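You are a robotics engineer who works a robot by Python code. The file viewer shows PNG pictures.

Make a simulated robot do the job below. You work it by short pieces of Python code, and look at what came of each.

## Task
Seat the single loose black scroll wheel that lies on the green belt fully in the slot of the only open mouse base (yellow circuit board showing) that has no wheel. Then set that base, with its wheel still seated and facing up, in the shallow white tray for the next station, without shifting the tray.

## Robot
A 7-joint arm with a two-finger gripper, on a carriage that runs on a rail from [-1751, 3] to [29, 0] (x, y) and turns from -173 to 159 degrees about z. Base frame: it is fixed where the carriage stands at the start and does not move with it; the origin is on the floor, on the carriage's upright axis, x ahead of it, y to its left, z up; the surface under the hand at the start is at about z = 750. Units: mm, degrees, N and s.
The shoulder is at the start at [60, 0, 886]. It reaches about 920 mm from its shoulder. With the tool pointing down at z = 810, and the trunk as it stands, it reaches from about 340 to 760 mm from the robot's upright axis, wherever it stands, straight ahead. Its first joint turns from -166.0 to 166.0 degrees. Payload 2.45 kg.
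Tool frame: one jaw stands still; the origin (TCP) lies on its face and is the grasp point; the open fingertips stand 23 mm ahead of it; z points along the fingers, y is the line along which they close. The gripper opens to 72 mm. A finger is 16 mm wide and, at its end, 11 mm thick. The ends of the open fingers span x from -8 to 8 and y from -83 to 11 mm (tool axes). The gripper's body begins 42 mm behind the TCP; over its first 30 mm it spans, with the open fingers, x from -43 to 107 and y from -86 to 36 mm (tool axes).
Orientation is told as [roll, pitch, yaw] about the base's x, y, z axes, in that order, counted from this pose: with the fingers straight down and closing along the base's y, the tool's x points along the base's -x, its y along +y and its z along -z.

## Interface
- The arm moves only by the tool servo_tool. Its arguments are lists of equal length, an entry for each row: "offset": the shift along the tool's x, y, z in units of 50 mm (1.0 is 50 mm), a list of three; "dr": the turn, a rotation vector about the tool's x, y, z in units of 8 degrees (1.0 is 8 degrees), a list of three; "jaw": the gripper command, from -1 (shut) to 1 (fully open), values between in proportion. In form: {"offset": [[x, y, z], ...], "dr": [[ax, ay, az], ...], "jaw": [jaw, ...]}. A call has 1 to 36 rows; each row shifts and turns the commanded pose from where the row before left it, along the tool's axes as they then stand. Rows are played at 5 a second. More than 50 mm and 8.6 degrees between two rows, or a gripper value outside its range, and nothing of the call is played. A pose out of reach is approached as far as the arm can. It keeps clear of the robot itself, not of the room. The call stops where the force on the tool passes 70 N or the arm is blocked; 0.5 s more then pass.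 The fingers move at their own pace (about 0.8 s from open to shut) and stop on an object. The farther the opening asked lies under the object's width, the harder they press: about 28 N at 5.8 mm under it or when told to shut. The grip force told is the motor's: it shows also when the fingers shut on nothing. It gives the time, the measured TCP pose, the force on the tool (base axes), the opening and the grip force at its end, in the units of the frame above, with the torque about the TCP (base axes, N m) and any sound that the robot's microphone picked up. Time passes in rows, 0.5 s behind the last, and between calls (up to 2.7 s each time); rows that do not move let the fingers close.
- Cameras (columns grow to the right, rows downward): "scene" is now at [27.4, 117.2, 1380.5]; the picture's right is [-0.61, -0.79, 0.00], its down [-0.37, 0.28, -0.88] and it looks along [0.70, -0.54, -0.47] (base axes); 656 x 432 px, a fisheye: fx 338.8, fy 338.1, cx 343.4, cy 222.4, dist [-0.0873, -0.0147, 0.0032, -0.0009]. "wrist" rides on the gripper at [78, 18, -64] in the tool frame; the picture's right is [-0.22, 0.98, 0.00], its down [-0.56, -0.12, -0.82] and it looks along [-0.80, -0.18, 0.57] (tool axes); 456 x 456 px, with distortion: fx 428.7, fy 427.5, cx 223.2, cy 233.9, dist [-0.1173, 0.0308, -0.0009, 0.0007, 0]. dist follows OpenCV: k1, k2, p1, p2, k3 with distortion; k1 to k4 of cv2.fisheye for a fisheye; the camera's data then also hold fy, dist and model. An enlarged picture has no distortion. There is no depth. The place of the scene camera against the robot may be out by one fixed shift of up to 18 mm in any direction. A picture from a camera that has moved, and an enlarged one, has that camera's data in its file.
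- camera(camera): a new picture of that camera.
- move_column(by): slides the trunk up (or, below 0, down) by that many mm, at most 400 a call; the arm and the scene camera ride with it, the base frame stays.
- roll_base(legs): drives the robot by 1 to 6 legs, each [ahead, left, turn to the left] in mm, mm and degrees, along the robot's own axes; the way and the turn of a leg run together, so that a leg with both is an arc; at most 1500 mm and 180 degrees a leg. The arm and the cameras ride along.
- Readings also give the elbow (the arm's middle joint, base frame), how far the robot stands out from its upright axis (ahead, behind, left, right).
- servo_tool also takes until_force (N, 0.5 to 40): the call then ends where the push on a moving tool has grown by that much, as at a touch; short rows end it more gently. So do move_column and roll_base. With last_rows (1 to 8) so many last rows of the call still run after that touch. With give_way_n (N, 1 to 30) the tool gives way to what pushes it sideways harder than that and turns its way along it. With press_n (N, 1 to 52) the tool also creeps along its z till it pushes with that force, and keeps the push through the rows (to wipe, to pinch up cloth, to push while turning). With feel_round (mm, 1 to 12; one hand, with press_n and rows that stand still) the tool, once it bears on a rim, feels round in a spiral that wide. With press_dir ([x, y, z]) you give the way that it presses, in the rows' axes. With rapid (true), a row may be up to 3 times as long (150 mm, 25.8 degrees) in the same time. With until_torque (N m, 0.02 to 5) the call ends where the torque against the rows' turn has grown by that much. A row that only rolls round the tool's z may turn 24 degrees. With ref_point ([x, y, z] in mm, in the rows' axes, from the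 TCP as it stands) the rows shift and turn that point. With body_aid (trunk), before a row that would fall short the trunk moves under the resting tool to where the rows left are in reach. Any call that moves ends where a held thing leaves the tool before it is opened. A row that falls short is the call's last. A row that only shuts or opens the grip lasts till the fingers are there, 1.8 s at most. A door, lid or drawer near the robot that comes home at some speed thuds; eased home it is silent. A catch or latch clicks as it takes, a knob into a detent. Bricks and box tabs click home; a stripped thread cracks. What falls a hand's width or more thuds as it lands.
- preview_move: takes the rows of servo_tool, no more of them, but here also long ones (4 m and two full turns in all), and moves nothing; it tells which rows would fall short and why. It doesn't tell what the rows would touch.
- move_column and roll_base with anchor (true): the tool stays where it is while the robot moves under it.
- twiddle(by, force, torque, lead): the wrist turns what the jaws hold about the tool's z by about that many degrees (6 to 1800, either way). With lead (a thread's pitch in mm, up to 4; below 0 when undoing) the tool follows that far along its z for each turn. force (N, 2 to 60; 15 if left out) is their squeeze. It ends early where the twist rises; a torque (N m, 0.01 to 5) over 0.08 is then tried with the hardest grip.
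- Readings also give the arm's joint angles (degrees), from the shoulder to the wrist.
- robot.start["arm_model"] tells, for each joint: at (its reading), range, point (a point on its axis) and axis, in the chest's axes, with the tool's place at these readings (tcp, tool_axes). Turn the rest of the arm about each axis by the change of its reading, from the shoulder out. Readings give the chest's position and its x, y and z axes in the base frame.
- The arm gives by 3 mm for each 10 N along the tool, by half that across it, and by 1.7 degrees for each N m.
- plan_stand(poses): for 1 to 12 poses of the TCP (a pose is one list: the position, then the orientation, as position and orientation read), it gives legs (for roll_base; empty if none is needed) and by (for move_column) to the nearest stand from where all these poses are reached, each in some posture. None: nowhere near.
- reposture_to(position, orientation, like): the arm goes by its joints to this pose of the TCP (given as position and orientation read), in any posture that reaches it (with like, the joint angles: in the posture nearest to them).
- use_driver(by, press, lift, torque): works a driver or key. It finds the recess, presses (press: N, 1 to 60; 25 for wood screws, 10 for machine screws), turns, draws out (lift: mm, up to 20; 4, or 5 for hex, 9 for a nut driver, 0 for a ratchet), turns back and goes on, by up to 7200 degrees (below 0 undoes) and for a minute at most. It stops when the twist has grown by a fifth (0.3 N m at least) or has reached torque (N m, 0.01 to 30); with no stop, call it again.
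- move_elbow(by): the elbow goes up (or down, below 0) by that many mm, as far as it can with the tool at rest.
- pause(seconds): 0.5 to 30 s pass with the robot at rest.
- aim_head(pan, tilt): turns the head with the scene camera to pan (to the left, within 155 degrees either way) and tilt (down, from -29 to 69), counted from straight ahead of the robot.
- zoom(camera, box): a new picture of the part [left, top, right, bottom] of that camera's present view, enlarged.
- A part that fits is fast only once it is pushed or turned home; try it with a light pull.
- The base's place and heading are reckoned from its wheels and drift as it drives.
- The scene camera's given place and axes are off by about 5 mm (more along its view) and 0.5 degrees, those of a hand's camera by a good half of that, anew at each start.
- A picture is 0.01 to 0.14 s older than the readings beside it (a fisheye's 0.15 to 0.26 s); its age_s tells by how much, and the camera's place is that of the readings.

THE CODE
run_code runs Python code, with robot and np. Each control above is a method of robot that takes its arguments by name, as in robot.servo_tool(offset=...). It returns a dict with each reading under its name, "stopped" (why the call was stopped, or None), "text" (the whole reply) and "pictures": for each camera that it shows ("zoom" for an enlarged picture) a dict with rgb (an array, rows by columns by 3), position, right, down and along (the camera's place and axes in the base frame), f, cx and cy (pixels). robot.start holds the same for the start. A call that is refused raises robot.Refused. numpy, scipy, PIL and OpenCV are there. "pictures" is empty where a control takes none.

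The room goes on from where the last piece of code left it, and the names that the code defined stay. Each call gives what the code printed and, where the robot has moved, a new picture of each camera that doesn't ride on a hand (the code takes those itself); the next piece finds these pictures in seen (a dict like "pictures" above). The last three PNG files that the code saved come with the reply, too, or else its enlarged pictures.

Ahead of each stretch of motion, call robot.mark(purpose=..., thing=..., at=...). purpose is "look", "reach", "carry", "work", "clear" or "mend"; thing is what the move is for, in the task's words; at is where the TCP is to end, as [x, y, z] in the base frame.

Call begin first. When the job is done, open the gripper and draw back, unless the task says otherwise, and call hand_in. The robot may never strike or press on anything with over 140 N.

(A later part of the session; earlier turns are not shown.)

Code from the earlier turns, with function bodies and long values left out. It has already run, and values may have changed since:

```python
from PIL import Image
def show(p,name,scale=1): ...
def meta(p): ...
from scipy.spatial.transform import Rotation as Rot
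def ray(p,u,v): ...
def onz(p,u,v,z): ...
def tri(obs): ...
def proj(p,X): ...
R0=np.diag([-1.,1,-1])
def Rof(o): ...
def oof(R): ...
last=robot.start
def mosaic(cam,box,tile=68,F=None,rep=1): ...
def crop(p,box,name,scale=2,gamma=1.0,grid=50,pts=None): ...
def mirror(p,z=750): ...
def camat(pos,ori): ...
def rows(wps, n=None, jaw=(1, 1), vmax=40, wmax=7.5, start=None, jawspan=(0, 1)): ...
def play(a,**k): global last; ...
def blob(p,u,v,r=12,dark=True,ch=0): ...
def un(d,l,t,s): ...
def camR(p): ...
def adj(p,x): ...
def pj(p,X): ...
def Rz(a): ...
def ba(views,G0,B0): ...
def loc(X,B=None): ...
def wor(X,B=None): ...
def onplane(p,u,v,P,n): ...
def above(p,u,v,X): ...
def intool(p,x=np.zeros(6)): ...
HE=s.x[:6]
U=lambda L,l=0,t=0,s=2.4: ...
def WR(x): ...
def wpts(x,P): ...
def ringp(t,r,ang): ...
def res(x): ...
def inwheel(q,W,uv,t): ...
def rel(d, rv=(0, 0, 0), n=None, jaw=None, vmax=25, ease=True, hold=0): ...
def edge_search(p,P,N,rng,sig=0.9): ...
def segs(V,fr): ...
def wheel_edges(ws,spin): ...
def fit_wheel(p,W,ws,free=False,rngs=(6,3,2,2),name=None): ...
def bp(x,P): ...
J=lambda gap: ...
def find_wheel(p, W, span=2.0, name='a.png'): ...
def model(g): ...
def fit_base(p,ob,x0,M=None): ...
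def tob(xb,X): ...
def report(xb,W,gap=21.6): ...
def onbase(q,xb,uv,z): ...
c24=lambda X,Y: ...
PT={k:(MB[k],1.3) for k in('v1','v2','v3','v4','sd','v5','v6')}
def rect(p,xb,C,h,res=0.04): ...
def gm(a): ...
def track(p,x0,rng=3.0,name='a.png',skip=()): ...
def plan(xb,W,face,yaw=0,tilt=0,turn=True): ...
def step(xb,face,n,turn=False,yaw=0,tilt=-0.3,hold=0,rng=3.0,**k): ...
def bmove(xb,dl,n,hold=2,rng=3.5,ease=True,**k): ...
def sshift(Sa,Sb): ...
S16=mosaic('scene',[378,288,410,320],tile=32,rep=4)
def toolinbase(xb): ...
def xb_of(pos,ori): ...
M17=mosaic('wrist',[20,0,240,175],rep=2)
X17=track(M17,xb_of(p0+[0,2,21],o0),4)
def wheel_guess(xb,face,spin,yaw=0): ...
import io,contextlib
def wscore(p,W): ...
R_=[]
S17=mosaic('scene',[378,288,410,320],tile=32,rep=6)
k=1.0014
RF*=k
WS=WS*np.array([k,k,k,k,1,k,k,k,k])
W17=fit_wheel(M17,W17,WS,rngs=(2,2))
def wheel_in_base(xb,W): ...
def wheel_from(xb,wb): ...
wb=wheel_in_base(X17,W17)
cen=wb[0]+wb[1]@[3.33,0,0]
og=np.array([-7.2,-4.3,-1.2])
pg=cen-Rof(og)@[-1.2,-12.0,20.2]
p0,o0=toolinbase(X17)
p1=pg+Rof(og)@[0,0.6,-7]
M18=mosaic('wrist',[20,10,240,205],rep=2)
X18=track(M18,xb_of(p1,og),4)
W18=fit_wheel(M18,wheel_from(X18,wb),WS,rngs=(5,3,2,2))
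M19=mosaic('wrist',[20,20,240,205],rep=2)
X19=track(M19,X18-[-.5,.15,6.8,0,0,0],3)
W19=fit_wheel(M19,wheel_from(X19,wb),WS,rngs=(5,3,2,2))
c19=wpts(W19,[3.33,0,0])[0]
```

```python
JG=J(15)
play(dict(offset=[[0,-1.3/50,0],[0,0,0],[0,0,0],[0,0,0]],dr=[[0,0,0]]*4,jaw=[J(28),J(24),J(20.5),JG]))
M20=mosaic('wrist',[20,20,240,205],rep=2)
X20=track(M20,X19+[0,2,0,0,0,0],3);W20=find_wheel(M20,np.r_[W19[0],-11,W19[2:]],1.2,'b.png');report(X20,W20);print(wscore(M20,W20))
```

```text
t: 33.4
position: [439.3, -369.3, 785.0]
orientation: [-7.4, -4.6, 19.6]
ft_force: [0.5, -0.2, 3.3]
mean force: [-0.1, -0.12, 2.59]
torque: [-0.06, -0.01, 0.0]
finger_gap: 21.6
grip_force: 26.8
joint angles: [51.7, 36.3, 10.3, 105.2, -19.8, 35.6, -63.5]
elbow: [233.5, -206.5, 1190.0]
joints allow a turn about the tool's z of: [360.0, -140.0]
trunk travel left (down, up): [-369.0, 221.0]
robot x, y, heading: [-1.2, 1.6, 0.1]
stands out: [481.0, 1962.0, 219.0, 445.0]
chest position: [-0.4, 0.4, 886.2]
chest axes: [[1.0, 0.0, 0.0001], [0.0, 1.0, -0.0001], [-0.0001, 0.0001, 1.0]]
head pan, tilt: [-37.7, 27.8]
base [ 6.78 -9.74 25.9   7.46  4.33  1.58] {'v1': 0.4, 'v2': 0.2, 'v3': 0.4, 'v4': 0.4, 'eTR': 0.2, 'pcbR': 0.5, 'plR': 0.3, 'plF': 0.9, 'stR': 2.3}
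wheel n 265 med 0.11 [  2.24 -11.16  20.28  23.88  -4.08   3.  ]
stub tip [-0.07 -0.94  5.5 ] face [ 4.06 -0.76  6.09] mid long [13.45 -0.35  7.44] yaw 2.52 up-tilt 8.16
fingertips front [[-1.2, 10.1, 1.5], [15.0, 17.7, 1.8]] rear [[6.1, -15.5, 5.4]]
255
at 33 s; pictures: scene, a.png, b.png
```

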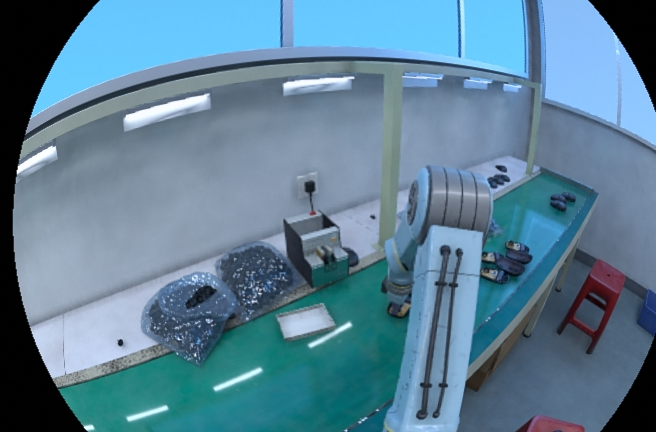

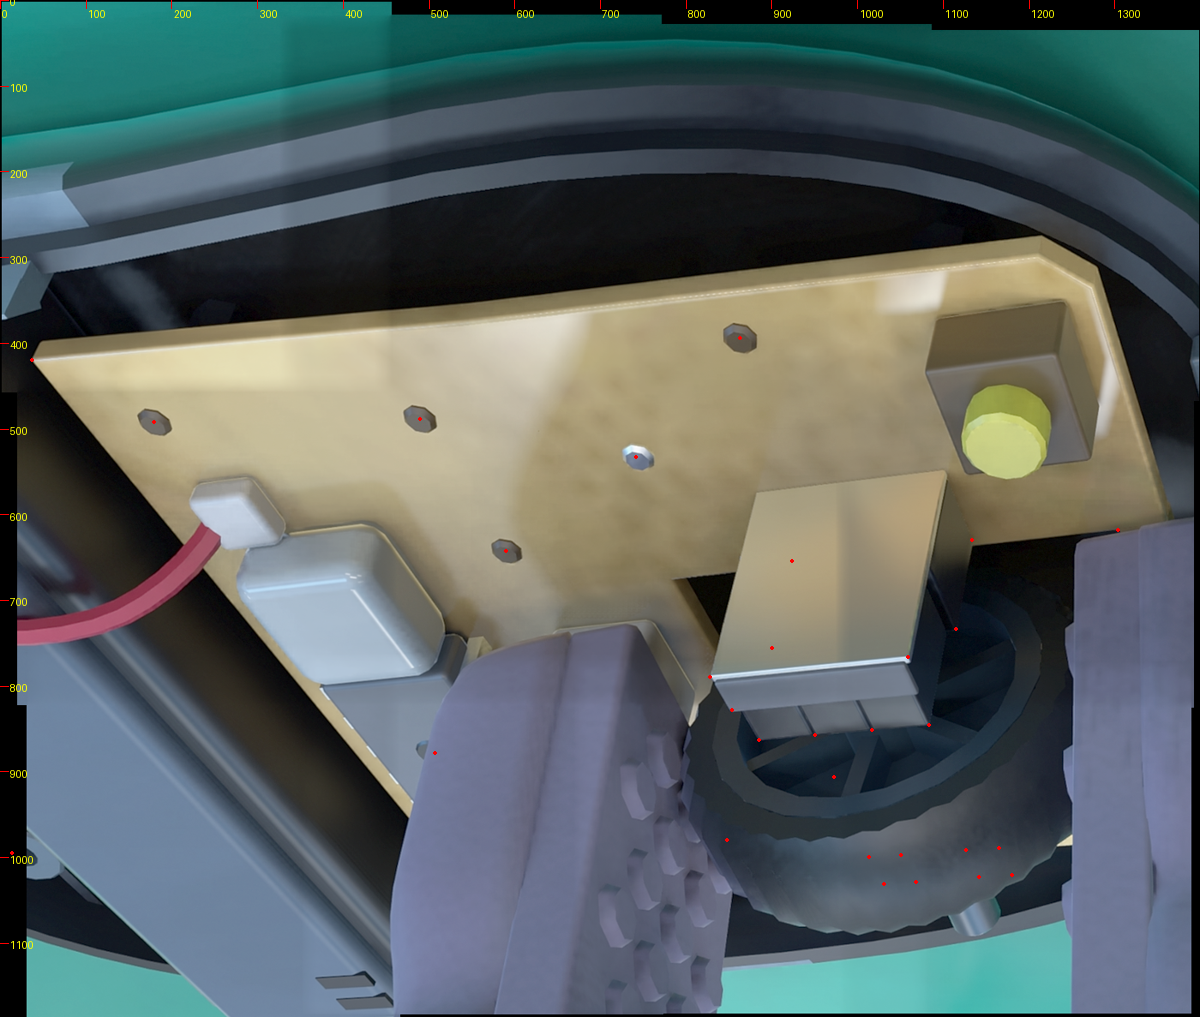

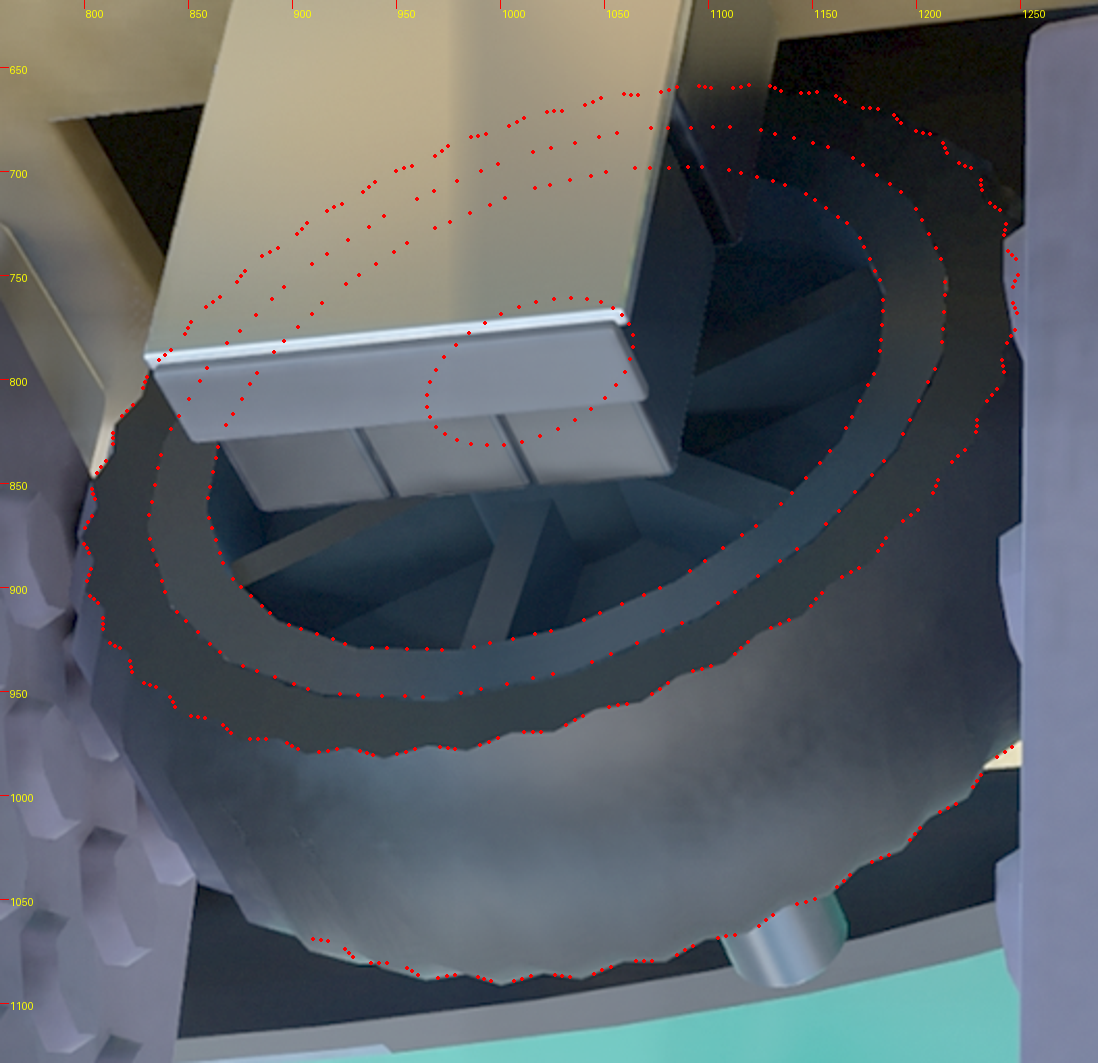

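```python
WH=W20.copy();PT.pop('stR')
M21,X21=step(X20,[4.5,0,8.7],6,turn=True,yaw=0,tilt=-0.2,hold=2,rng=4)
W21=find_wheel(M21,WH,0.5,'b.png');report(X21,W21);print(wscore(M21,W21))
```

```text
move [-3.9   0.46 -1.99] [0.35 8.57 1.38]
t: 35.1
position: [443.6, -366.2, 786.0]
orientation: [-7.9, 3.9, 16.8]
ft_force: [0.2, 0.0, 0.7]
mean force: [0.09, -0.09, -0.21]
torque: [0.01, -0.01, -0.05]
finger_gap: 21.6
grip_force: 26.8
joint angles: [43.0, 37.1, 2.6, 102.3, -26.3, 43.0, -57.3]
elbow: [264.2, -187.0, 1185.2]
joints allow a turn about the tool's z of: [360.0, -140.0]
trunk travel left (down, up): [-369.0, 221.0]
robot x, y, heading: [-1.2, 1.6, 0.1]
stands out: [512.0, 1962.0, 219.0, 441.0]
chest position: [-0.3, 0.3, 886.2]
chest axes: [[1.0, 0.0, 0.0], [0.0, 1.0, 0.0], [0.0, 0.0, 1.0]]
head pan, tilt: [-37.7, 27.8]
base [  6.3  -10.27  28.49   7.48  -4.28   3.47] {'v1': 0.2, 'v2': 0.1, 'v3': 0.2, 'v4': 0.2, 'sd': 0.8, 'post2': 0.2, 'pcbR': 0.8, 'plR': 0.2, 'plF': 0.6, 'sFE': 0.3}
stub tip [ 0.43 -0.07  7.98] face [ 4.6  -0.1   7.97] mid long [14.1  -0.18  7.94] yaw -0.49 up-tilt -0.14
fingertips front [[-0.7, 11.0, 4.2], [15.7, 17.8, 2.0]] rear [[5.8, -14.9, 7.1]]
err [ 0.1  -0.1  -0.73]
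wheel n 325 med 0.12 [  2.21 -11.16  20.32  23.88  -4.06   3.01]
stub tip [ 0.45 -0.07  7.94] face [ 4.62 -0.1   7.93] mid long [14.12 -0.19  7.9 ] yaw -0.49 up-tilt -0.16
fingertips front [[-0.7, 11.0, 4.2], [15.7, 17.8, 2.0]] rear [[5.8, -14.9, 7.1]]
322
at 35 s; pictures: scene, a.png, b.png
```

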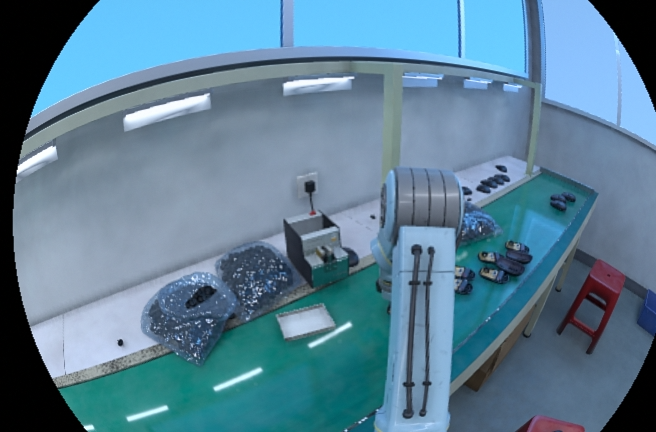

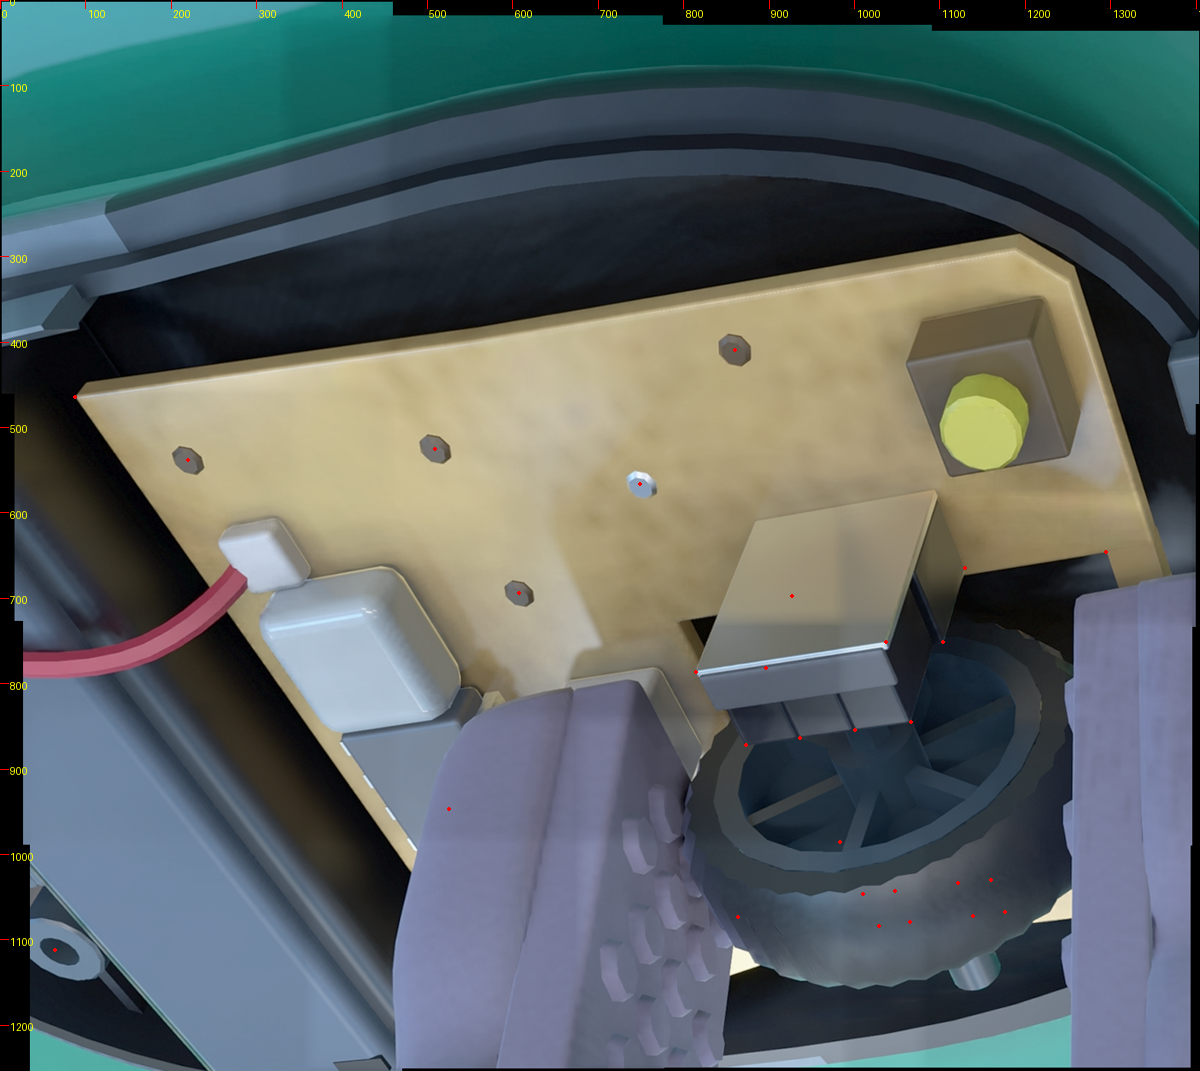

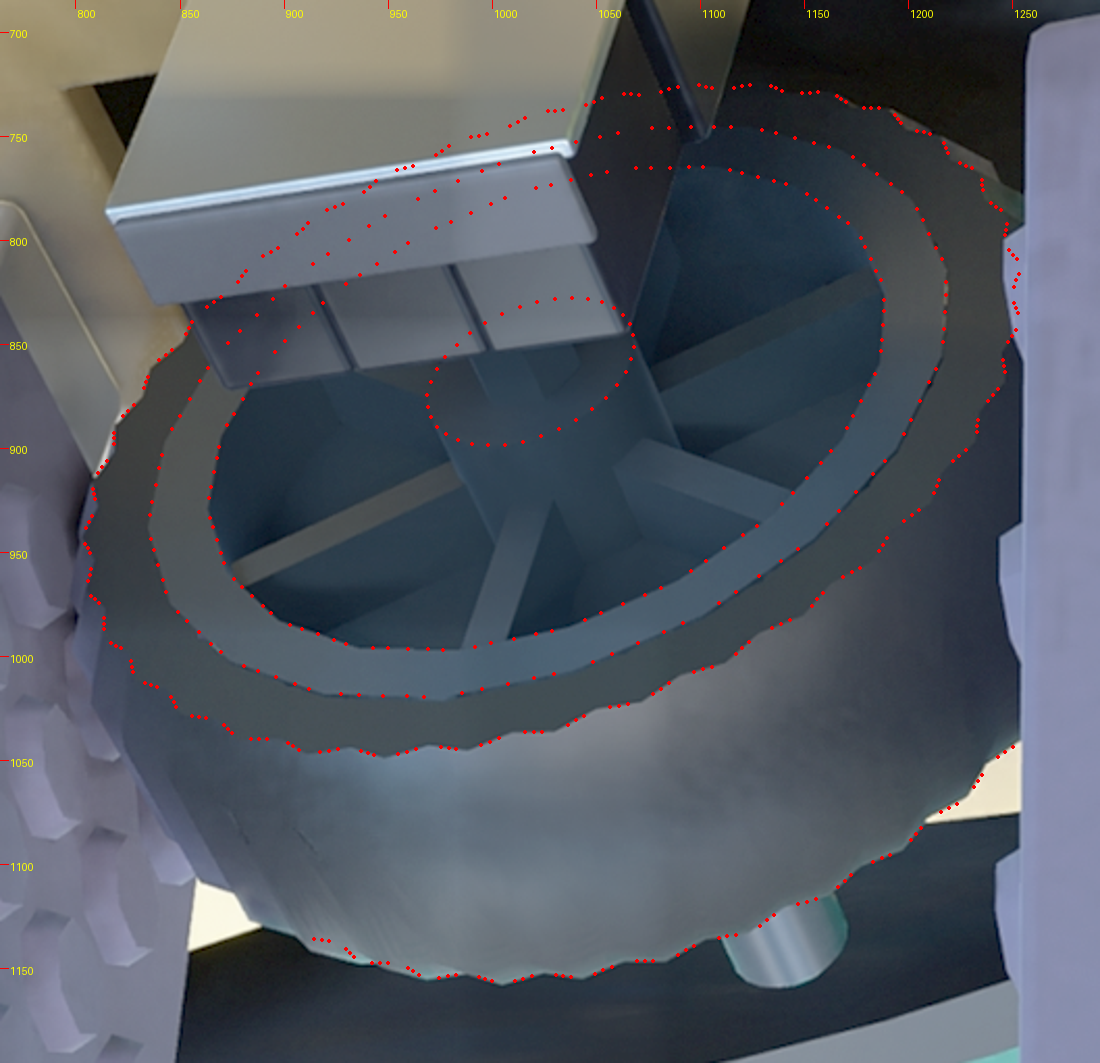

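```python
def bpath(xb,L,hold=2,rng=4,**k):
    Rb=R0@WR(xb);off=[(Rb@np.array(d,float)/50).tolist() for d in L]+[[0,0,0]]*hold
    play(dict(offset=off,dr=[[0,0,0]]*len(off),jaw=[JG]*len(off)),**k)
    M=mosaic('wrist',[20,30,240,205],rep=2)
    X=track(M,xb,rng);W=find_wheel(M,WH,0.6,None);report(X,W);print('score',wscore(M,W))
    if 'mean force' in last: print('force in base axes',np.array(last['mean force'])@Rz(21))
    return M,X,W
M22,X22,W22=bpath(X21,[(0,0.05,-.6),(-.4,0.05,-.4),(-.6,0,0),(-.6,0,0),(-.6,0,0)],until_force=8)
```

```text
t: 36.7
position: [441.5, -366.4, 786.5]
orientation: [-7.9, 3.9, 16.8]
ft_force: [-0.9, -0.5, 0.1]
mean force: [0.64, -0.02, -0.07]
torque: [0.01, -0.02, 0.01]
finger_gap: 21.6
grip_force: 26.8
joint angles: [43.2, 37.1, 2.6, 102.5, -26.3, 42.7, -57.4]
elbow: [260.9, -186.9, 1189.8]
joints allow a turn about the tool's z of: [360.0, -140.0]
trunk travel left (down, up): [-369.0, 221.0]
robot x, y, heading: [-1.2, 1.6, 0.1]
stands out: [511.0, 1962.0, 219.0, 441.0]
chest position: [-0.3, 0.3, 886.2]
chest axes: [[1.0, 0.0, 0.0], [0.0, 1.0, 0.0], [0.0, 0.0, 1.0]]
head pan, tilt: [-37.7, 27.8]
base [  5.1  -10.55  28.01   7.5   -4.27   3.47] {'v1': 0.2, 'v2': 0.0, 'v3': 0.0, 'v4': 0.2, 'sd': 0.7, 'post2': 0.1, 'pcbR': 0.6, 'plR': 1.0, 'plF': 0.7}
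wheel n 310 med 0.12 [  2.19 -11.17  20.34  23.91  -4.07   2.98]
stub tip [-0.74  0.23  7.48] face [3.43 0.19 7.47] mid long [12.93  0.1   7.45] yaw -0.51 up-tilt -0.13
fingertips front [[-1.9, 11.3, 3.7], [14.5, 18.1, 1.6]] rear [[4.5, -14.6, 6.6]]
score 302
force in base axes [ 0.59 -0.25 -0.07]
at 37 s; pictures: scene, a.png
```

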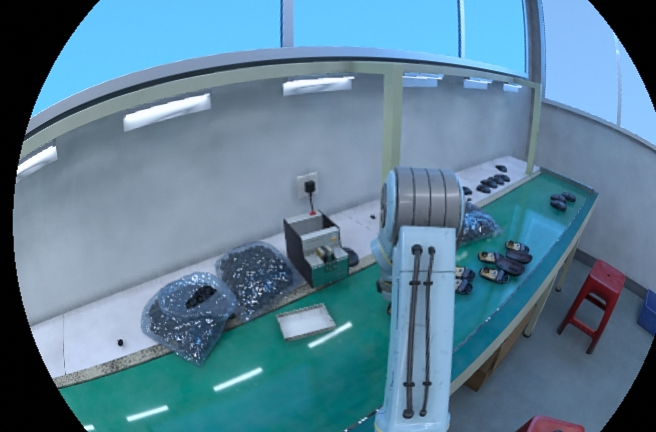

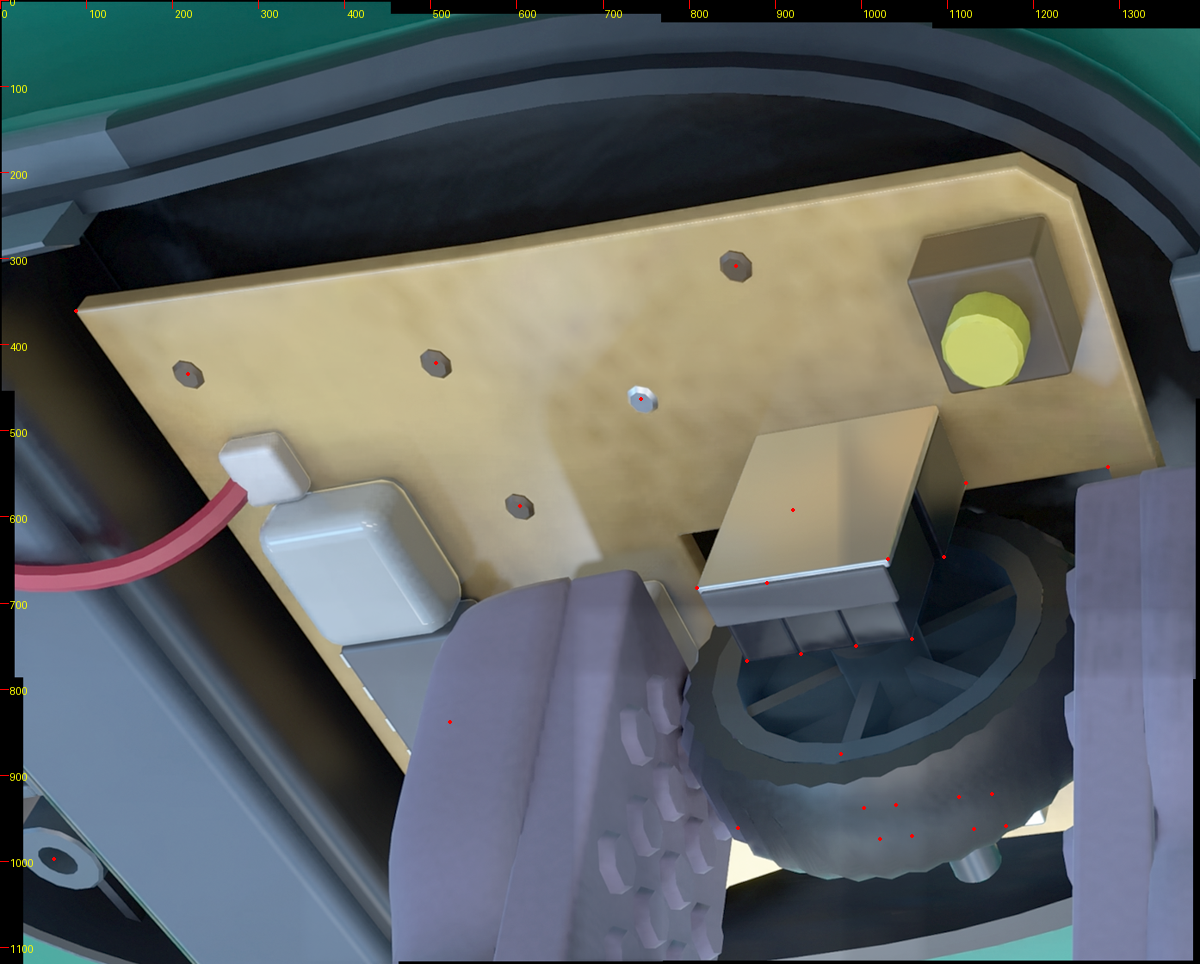

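```python
robot.mark(purpose='work',thing='press the scroll wheel home in the slot',at=[438,-367,786])
pdir=(R0@WR(X22)@np.array([0,0,-1.])).tolist();print(pdir)
M23,X23,W23=bpath(X22,[(-.35,0,0)]*3+[(-.55,0,0)]*6,press_n=14,press_dir=pdir)
```

```text
[-0.0657530112229878, 0.13478404447010975, 0.9886909541769812]
t: 39.1
position: [440.5, -367.5, 784.9]
orientation: [-8.6, 3.4, 17.2]
ft_force: [4.3, 2.7, 13.6]
mean force: [4.93, 3.15, 14.81]
torque: [-0.12, -0.19, 0.12]
finger_gap: 21.6
grip_force: 26.5
joint angles: [43.4, 36.9, 2.7, 103.1, -26.1, 41.2, -57.1]
elbow: [259.8, -186.1, 1186.8]
joints allow a turn about the tool's z of: [360.0, -140.0]
trunk travel left (down, up): [-369.0, 221.0]
robot x, y, heading: [-1.2, 1.6, 0.1]
stands out: [507.0, 1962.0, 219.0, 441.0]
chest position: [-0.5, 0.8, 886.3]
chest axes: [[1.0, 0.0, 0.0003], [0.0, 1.0, -0.0006], [-0.0003, 0.0006, 1.0]]
head pan, tilt: [-37.7, 27.8]
base [  5.17 -10.45  27.59   8.    -3.85   3.46] {'v1': 0.2, 'v2': 0.0, 'v3': 0.0, 'v4': 0.2, 'sd': 0.8, 'post2': 0.2, 'pcbR': 0.6, 'plR': 1.0, 'plF': 0.6}
wheel n 292 med 0.1 [  2.16 -11.17  20.35  23.84  -4.84   2.78]
stub tip [-0.73  0.13  7.  ] face [3.44 0.09 7.08] mid long [12.94  0.    7.26] yaw -0.53 up-tilt 1.08
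fingertips front [[-1.9, 11.2, 3.2], [14.5, 18.0, 1.1]] rear [[4.5, -14.7, 6.4]]
score 294
force in base axes [ 5.73  1.17 14.81]
at 39 s; pictures: scene, a.png
```

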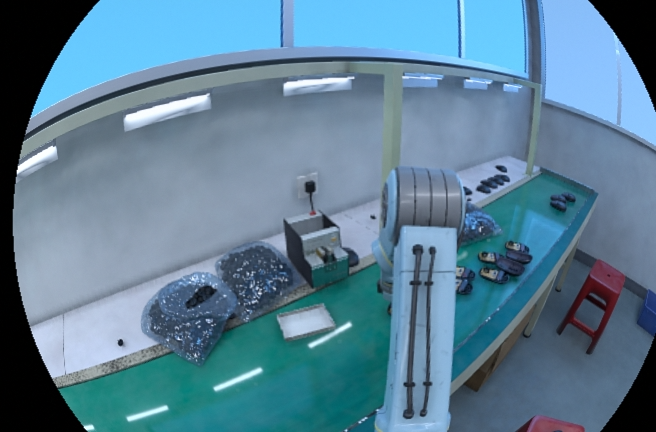

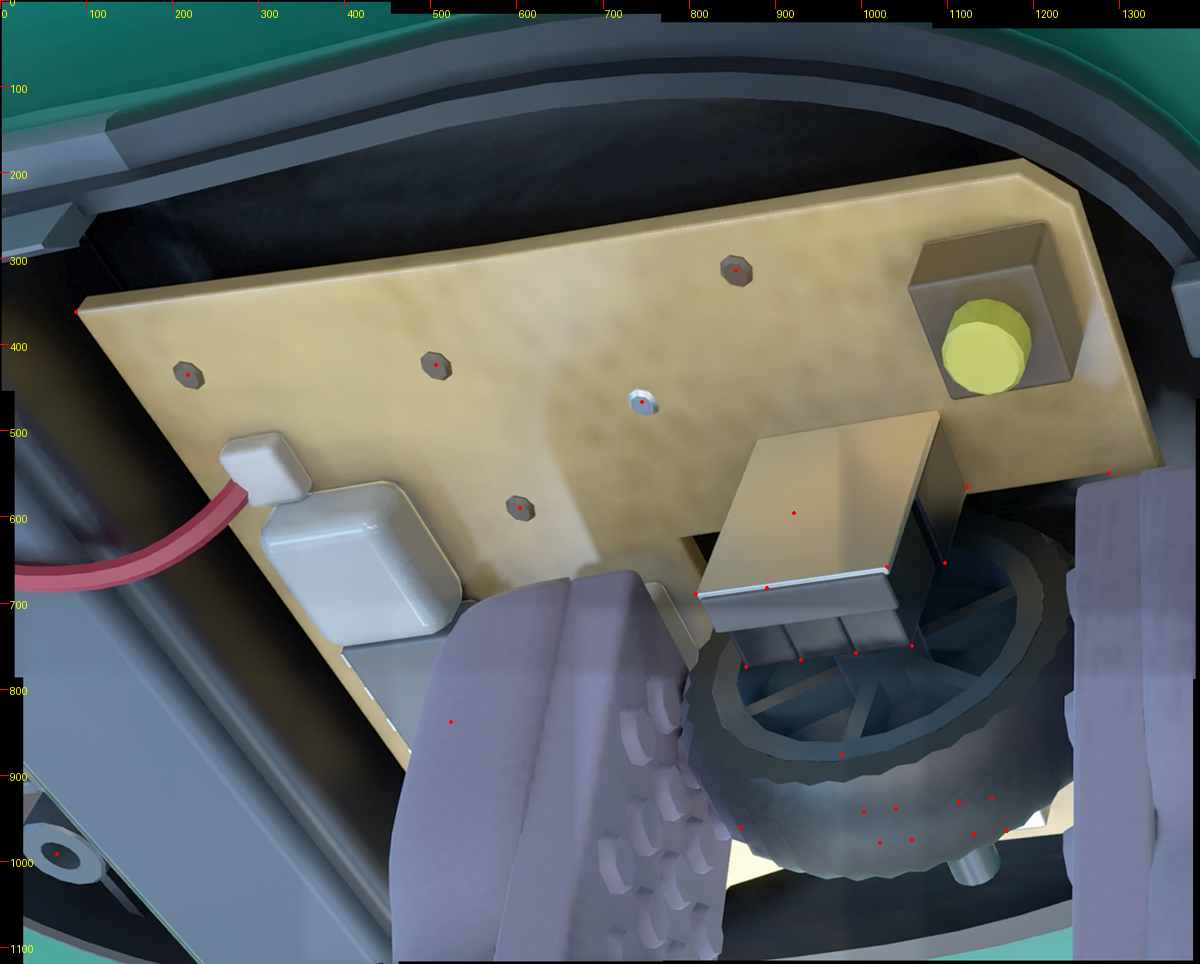

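```python
sshift(S16,S17)
S23=mosaic('scene',[378,288,410,320],tile=32,rep=4)
w23=robot.camera(camera='wrist')['pictures']['wrist'];B23=mosaic('wrist',[390,255,456,335],rep=2)
M24,X24,W24=bpath(X23,[(-.5,0,0)]*7,press_n=15,press_dir=pdir)
S24=mosaic('scene',[378,288,410,320],tile=32,rep=4);B24=mosaic('wrist',[390,255,456,335],rep=2)
Image.fromarray(np.concatenate([S23['rgb'][300:450,240:370],S24['rgb'][300:450,240:370]],1)).resize((1300,750),Image.BICUBIC).save('c.png')
```

```text
base slid [ 0.22 -0.45  0.  ] 0.9481029
t: 41.2
position: [438.6, -367.5, 785.5]
orientation: [-8.6, 3.3, 17.3]
ft_force: [8.6, 3.2, 13.8]
mean force: [8.19, 2.95, 15.64]
torque: [-0.13, -0.19, 0.1]
finger_gap: 21.6
grip_force: 26.7
joint angles: [43.7, 36.7, 2.7, 103.5, -26.1, 40.7, -57.3]
elbow: [259.4, -185.1, 1190.3]
joints allow a turn about the tool's z of: [360.0, -140.0]
trunk travel left (down, up): [-369.0, 221.0]
robot x, y, heading: [-1.2, 1.6, 0.1]
stands out: [505.0, 1962.0, 218.0, 442.0]
chest position: [-0.3, 0.7, 886.3]
chest axes: [[1.0, 0.0001, 0.0], [-0.0001, 1.0, -0.0006], [0.0, 0.0006, 1.0]]
head pan, tilt: [-37.7, 27.8]
base [  4.94 -10.4   27.42   8.14  -3.87   3.42] {'v1': 0.2, 'v2': 0.1, 'v3': 0.1, 'v4': 0.2, 'sd': 0.8, 'post2': 0.1, 'pcbR': 0.5, 'plR': 0.8, 'plF': 0.7}
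wheel n 297 med 0.12 [  2.07 -11.14  20.19  24.58  -4.98   2.24]
stub tip [-0.87  0.17  6.99] face [3.3  0.1  7.08] mid long [12.79 -0.07  7.29] yaw -1.01 up-tilt 1.26
fingertips front [[-2.1, 11.1, 3.0], [14.3, 17.9, 0.9]] rear [[4.3, -14.7, 6.3]]
score 288
force in base axes [ 8.7  -0.18 15.64]
at 41 s; pictures: scene, a.png, c.png
```

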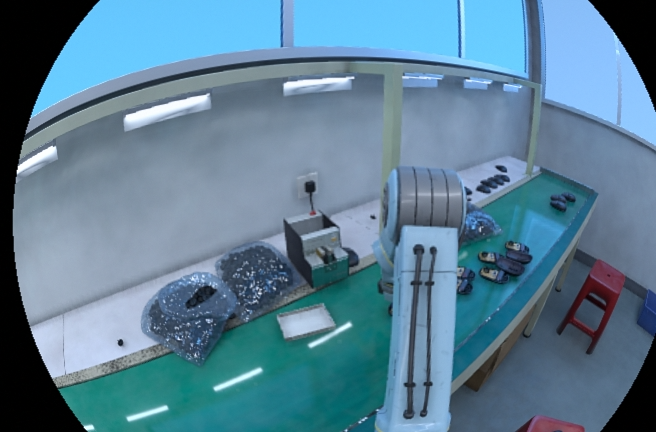

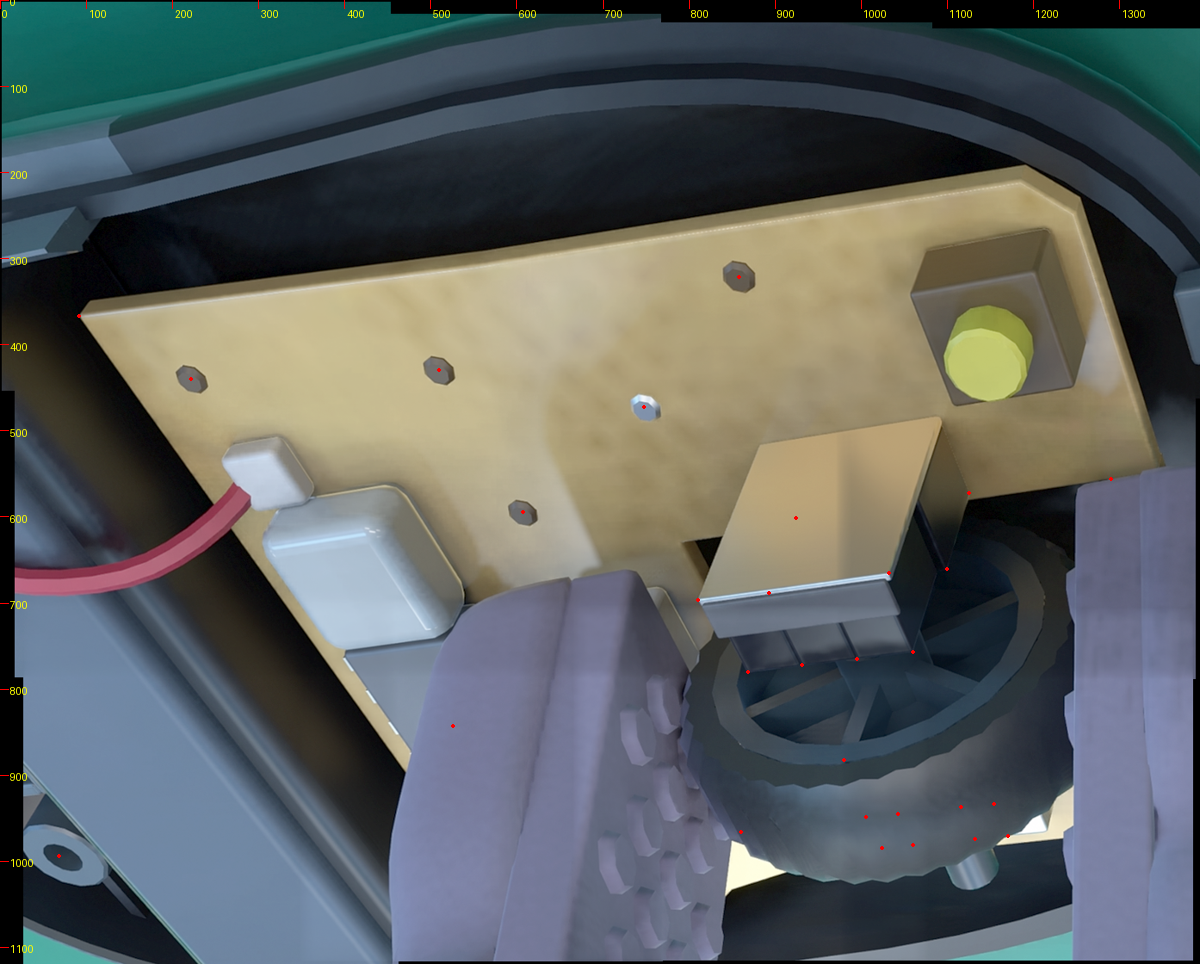

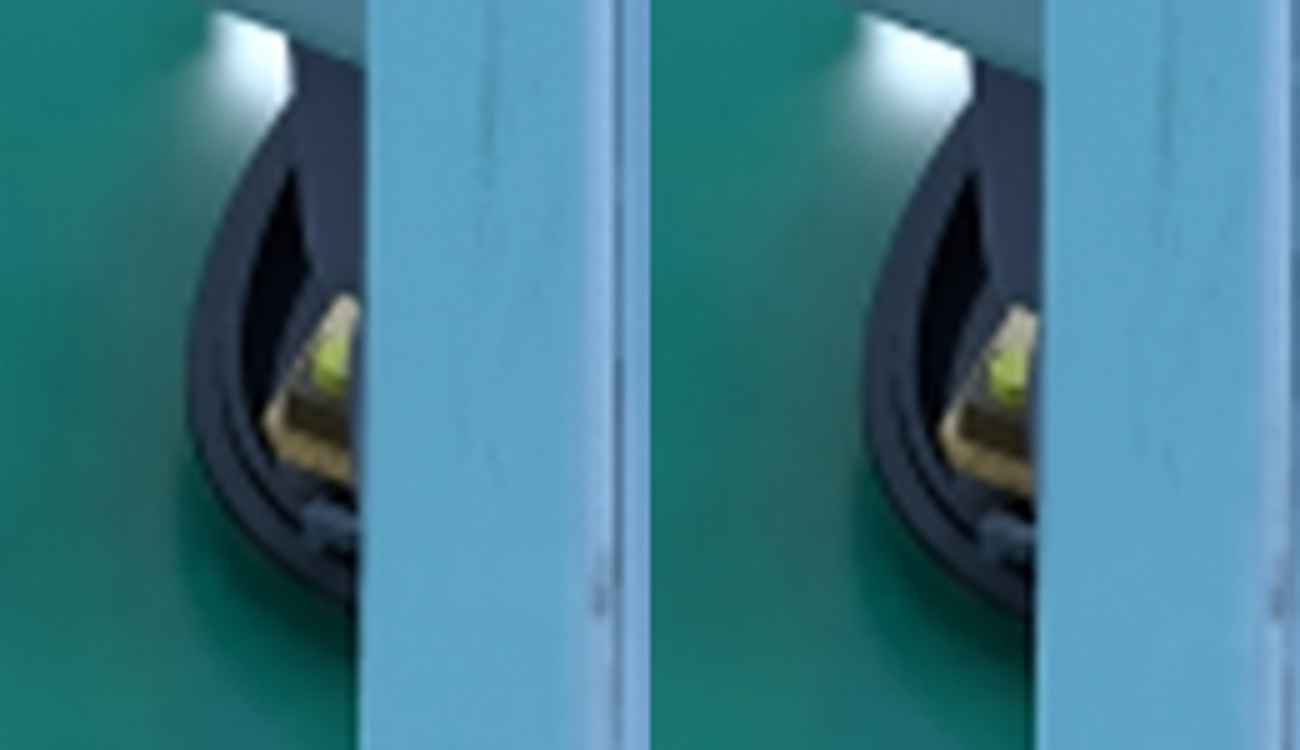

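```python
WH=W24.copy()
M25,X25,W25=bpath(X24,[(1.3,0,0.3),(1.2,0,0.6),(1.0,0,0.8),(0.8,0,0.9)],hold=3)
```

```text
t: 42.7
position: [438.6, -367.7, 785.7]
orientation: [-8.2, 3.8, 16.9]
ft_force: [0.0, 0.9, 7.9]
mean force: [-0.45, 0.65, 8.79]
torque: [-0.09, -0.03, 0.01]
finger_gap: 21.6
grip_force: 26.3
joint angles: [43.4, 37.0, 2.5, 103.0, -26.2, 41.9, -57.2]
elbow: [259.7, -187.6, 1187.0]
joints allow a turn about the tool's z of: [360.0, -140.0]
trunk travel left (down, up): [-369.0, 221.0]
robot x, y, heading: [-1.2, 1.6, 0.1]
stands out: [507.0, 1961.0, 218.0, 442.0]
chest position: [-0.6, 0.5, 886.2]
chest axes: [[1.0, 0.0, 0.0004], [0.0, 1.0, -0.0003], [-0.0004, 0.0003, 1.0]]
head pan, tilt: [-37.7, 27.8]
base [  5.05 -10.41  27.53   7.69  -4.17   3.8 ] {'v1': 0.2, 'v2': 0.1, 'v3': 0.0, 'v4': 0.3, 'sd': 0.9, 'post2': 0.1, 'pcbR': 0.6, 'plR': 0.8, 'plF': 0.6}
wheel n 304 med 0.13 [  2.08 -11.11  20.18  24.61  -4.95   2.21]
stub tip [-0.72  0.17  7.1 ] face [3.44 0.07 7.17] mid long [12.94 -0.17  7.34] yaw -1.46 up-tilt 0.98
fingertips front [[-1.9, 11.1, 3.2], [14.5, 17.8, 1.1]] rear [[4.3, -14.8, 6.3]]
score 284
force in base axes [-0.19  0.77  8.79]
at 43 s; pictures: scene, a.png
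```

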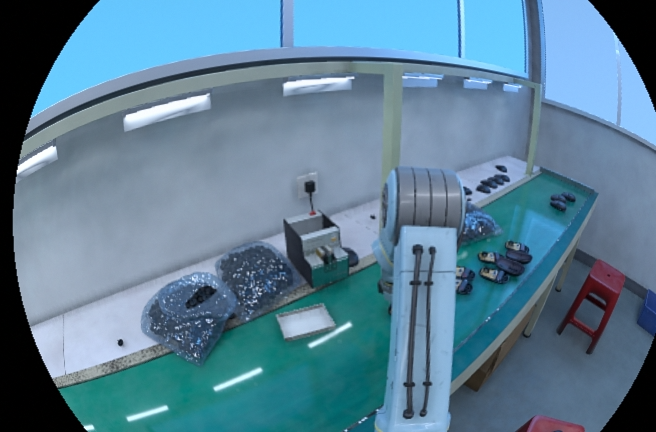

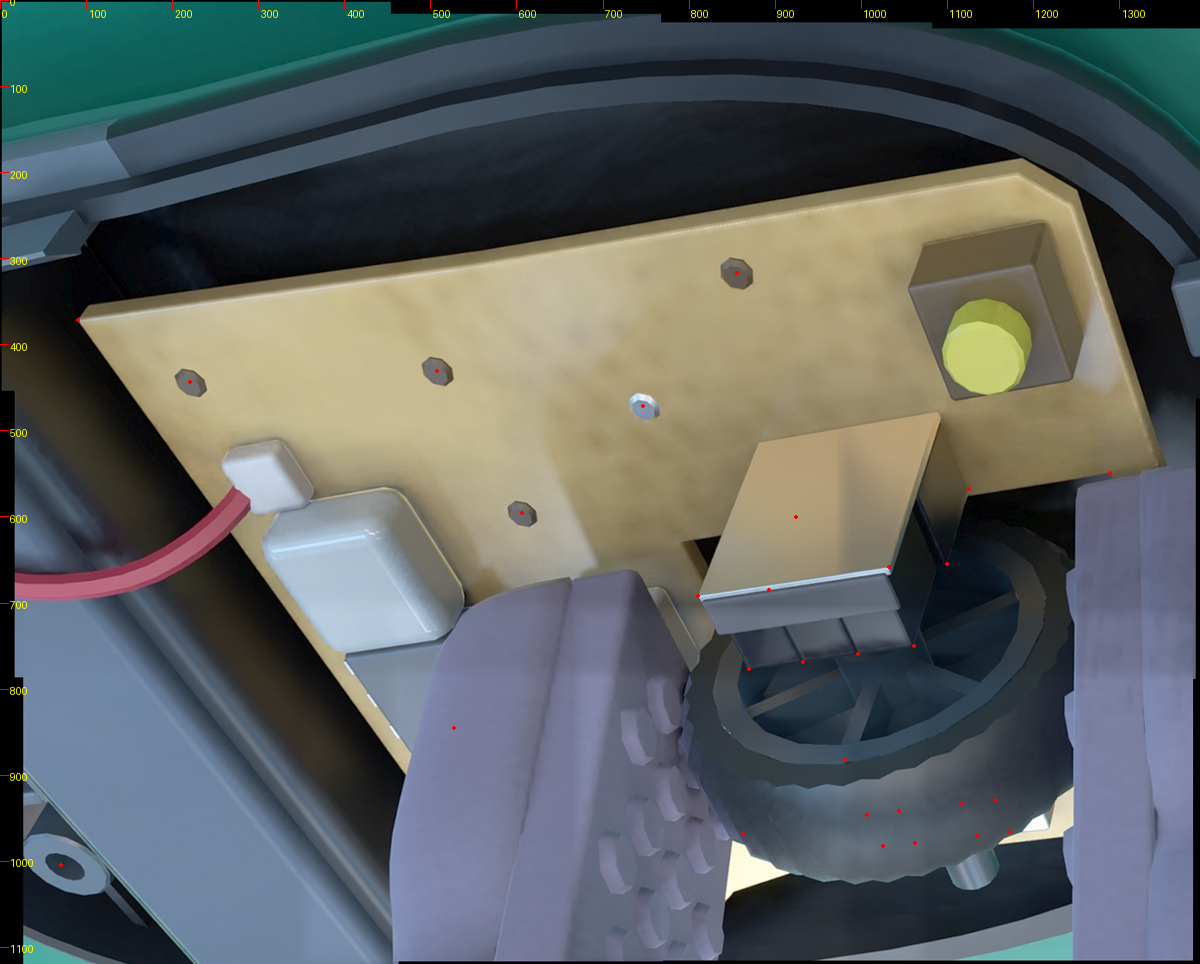

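```python
def bturn(xb,L,hold=3,rng=4,**k):
    # L: rows of (shift, pitch about b at the fork, yaw about the wheel's centre), in the mouse base's axes
    Rb=R0@WR(xb);p=-Rb.T@xb[:3];R=Rb.T.copy();off=[];dr=[]
    for d,pit,yw in L:
        p2=p.copy();R2=R.copy()
        for rv,c in(([0,pit,0],np.array([13.5,0,7.3])),([0,0,yw],np.array([6.3,0,7.3]))):
            Q_=Rot.from_rotvec(rv,degrees=True).as_matrix();p2=c+Q_@(p2-c);R2=Q_@R2
        p2=p2+d
        off.append((R.T@(p2-p)/50).tolist());dr.append((Rot.from_matrix(R.T@R2).as_rotvec(degrees=True)/8).tolist());p,R=p2,R2
    off+=[[0,0,0]]*hold;dr+=[[0,0,0]]*hold
    play(dict(offset=off,dr=dr,jaw=[JG]*len(off)),**k)
    M=mosaic('wrist',[20,30,240,205],rep=2)
    X=track(M,np.r_[xb[:3],xb_of(p,oof(R))[3:]],rng);W=find_wheel(M,WH,0.6,None);report(X,W);print('score',wscore(M,W))
    if 'mean force' in last: print('force in base axes',np.array(last['mean force'])@Rz(21))
    return M,X,W
M26,X26,W26=bturn(X25,[((-.4,0,0),.55,.35)]*4+[((-.6,0,0),0,0)]*3,until_force=14)
```

```text
t: 44.9
position: [438.2, -367.8, 785.6]
orientation: [-8.0, 5.7, 18.6]
ft_force: [3.2, 0.3, 9.7]
mean force: [3.4, 0.17, 9.83]
torque: [-0.14, -0.19, 0.07]
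finger_gap: 21.6
grip_force: 26.4
joint angles: [42.4, 37.2, 1.7, 102.5, -28.0, 43.4, -58.2]
elbow: [266.9, -184.1, 1186.5]
joints allow a turn about the tool's z of: [360.0, -140.0]
trunk travel left (down, up): [-369.0, 221.0]
robot x, y, heading: [-1.2, 1.6, 0.1]
stands out: [512.0, 1962.0, 219.0, 441.0]
chest position: [-0.5, 0.6, 886.3]
chest axes: [[1.0, 0.0, 0.0002], [0.0, 1.0, -0.0004], [-0.0002, 0.0004, 1.0]]
head pan, tilt: [-37.7, 27.8]
base [  4.75 -10.18  27.63   7.61  -5.88   2.  ] {'v1': 0.2, 'v2': 0.1, 'v3': 0.0, 'v4': 0.2, 'sd': 0.7, 'post2': 0.1, 'pcbR': 0.7, 'plR': 1.2, 'plF': 0.7}
wheel n 304 med 0.14 [  2.05 -11.1   20.21  24.47  -6.44   1.84]
stub tip [-0.75 -0.06  7.14] face [ 3.42 -0.06  7.18] mid long [12.92 -0.08  7.28] yaw -0.08 up-tilt 0.57
fingertips front [[-2.4, 10.8, 3.5], [13.8, 18.0, 0.9]] rear [[4.7, -14.9, 6.2]]
score 300
force in base axes [ 3.24 -1.06  9.83]
at 45 s; pictures: scene, a.png
```

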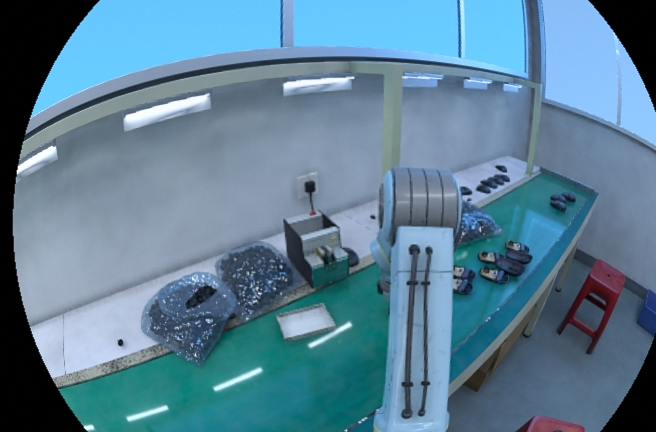

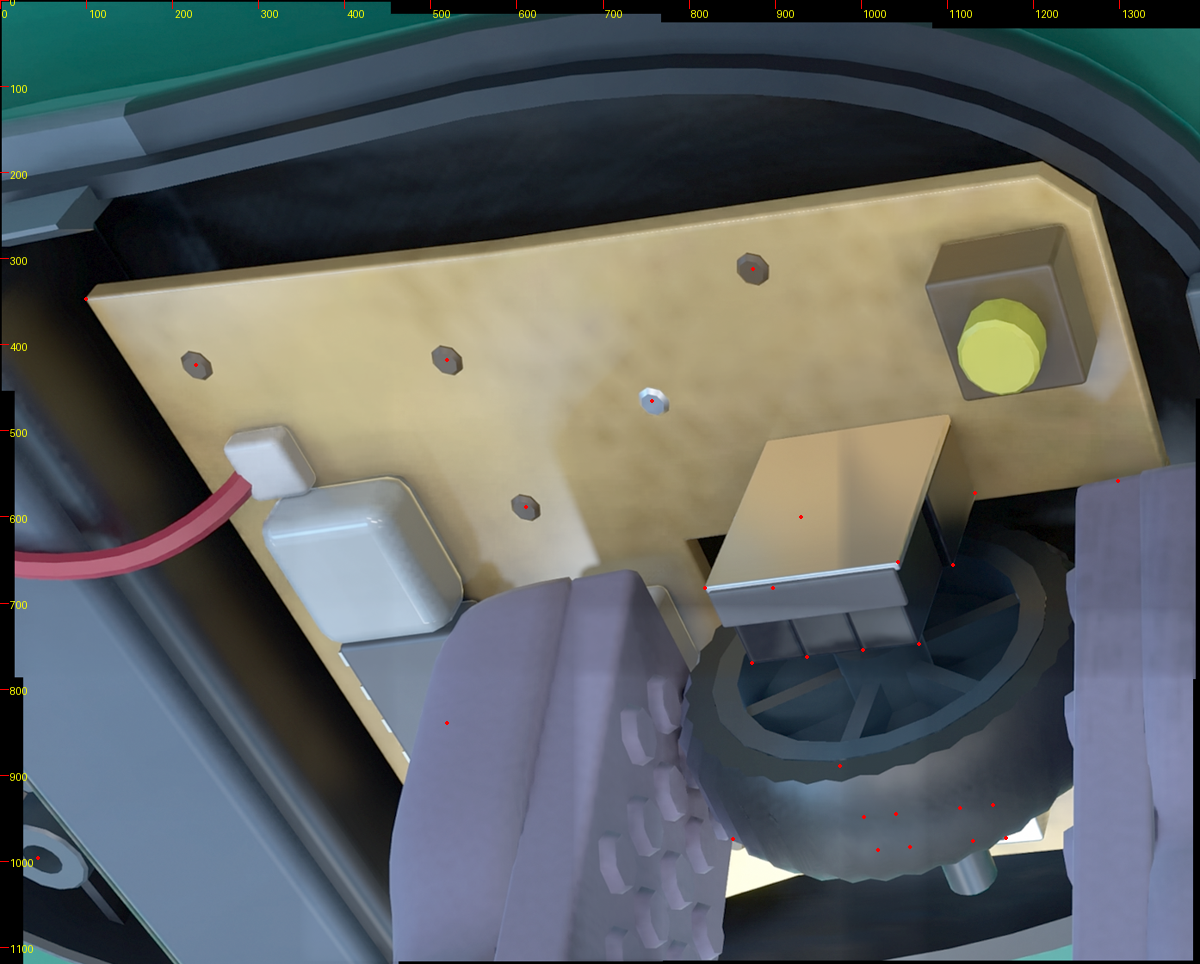

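```python
WH=W26.copy()
M27,X27,W27=bpath(X26,[(.7,-.15,0.7),(.6,-.15,1.1),(.3,0,1.1)],hold=3)
```

```text
t: 46.2
position: [437.5, -366.9, 785.6]
orientation: [-7.8, 6.1, 18.5]
ft_force: [1.7, 0.0, 4.6]
mean force: [1.74, -0.1, 4.42]
torque: [-0.02, -0.08, 0.01]
finger_gap: 21.6
grip_force: 26.2
joint angles: [42.4, 37.2, 1.7, 102.4, -28.0, 43.9, -58.4]
elbow: [266.9, -184.1, 1186.5]
joints allow a turn about the tool's z of: [360.0, -140.0]
trunk travel left (down, up): [-369.0, 221.0]
robot x, y, heading: [-1.2, 1.6, 0.1]
stands out: [513.0, 1962.0, 219.0, 442.0]
chest position: [-0.4, 0.4, 886.2]
chest axes: [[1.0, 0.0, 0.0001], [0.0, 1.0, -0.0001], [-0.0001, 0.0001, 1.0]]
head pan, tilt: [-37.7, 27.8]
base [  4.59 -10.36  27.78   7.35  -6.13   2.16] {'v1': 0.2, 'v2': 0.1, 'v3': 0.0, 'v4': 0.2, 'sd': 0.7, 'post2': 0.1, 'pcbR': 0.7, 'plR': 1.2, 'plF': 0.7}
wheel n 304 med 0.14 [  2.04 -11.1   20.21  24.46  -6.46   1.84]
stub tip [-0.86  0.13  7.28] face [3.31 0.11 7.31] mid long [12.81  0.06  7.37] yaw -0.27 up-tilt 0.37
fingertips front [[-2.5, 11.0, 3.7], [13.7, 18.2, 1.0]] rear [[4.5, -14.7, 6.3]]
score 301
force in base axes [ 1.59 -0.72  4.42]
at 46 s; pictures: scene, a.png
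```

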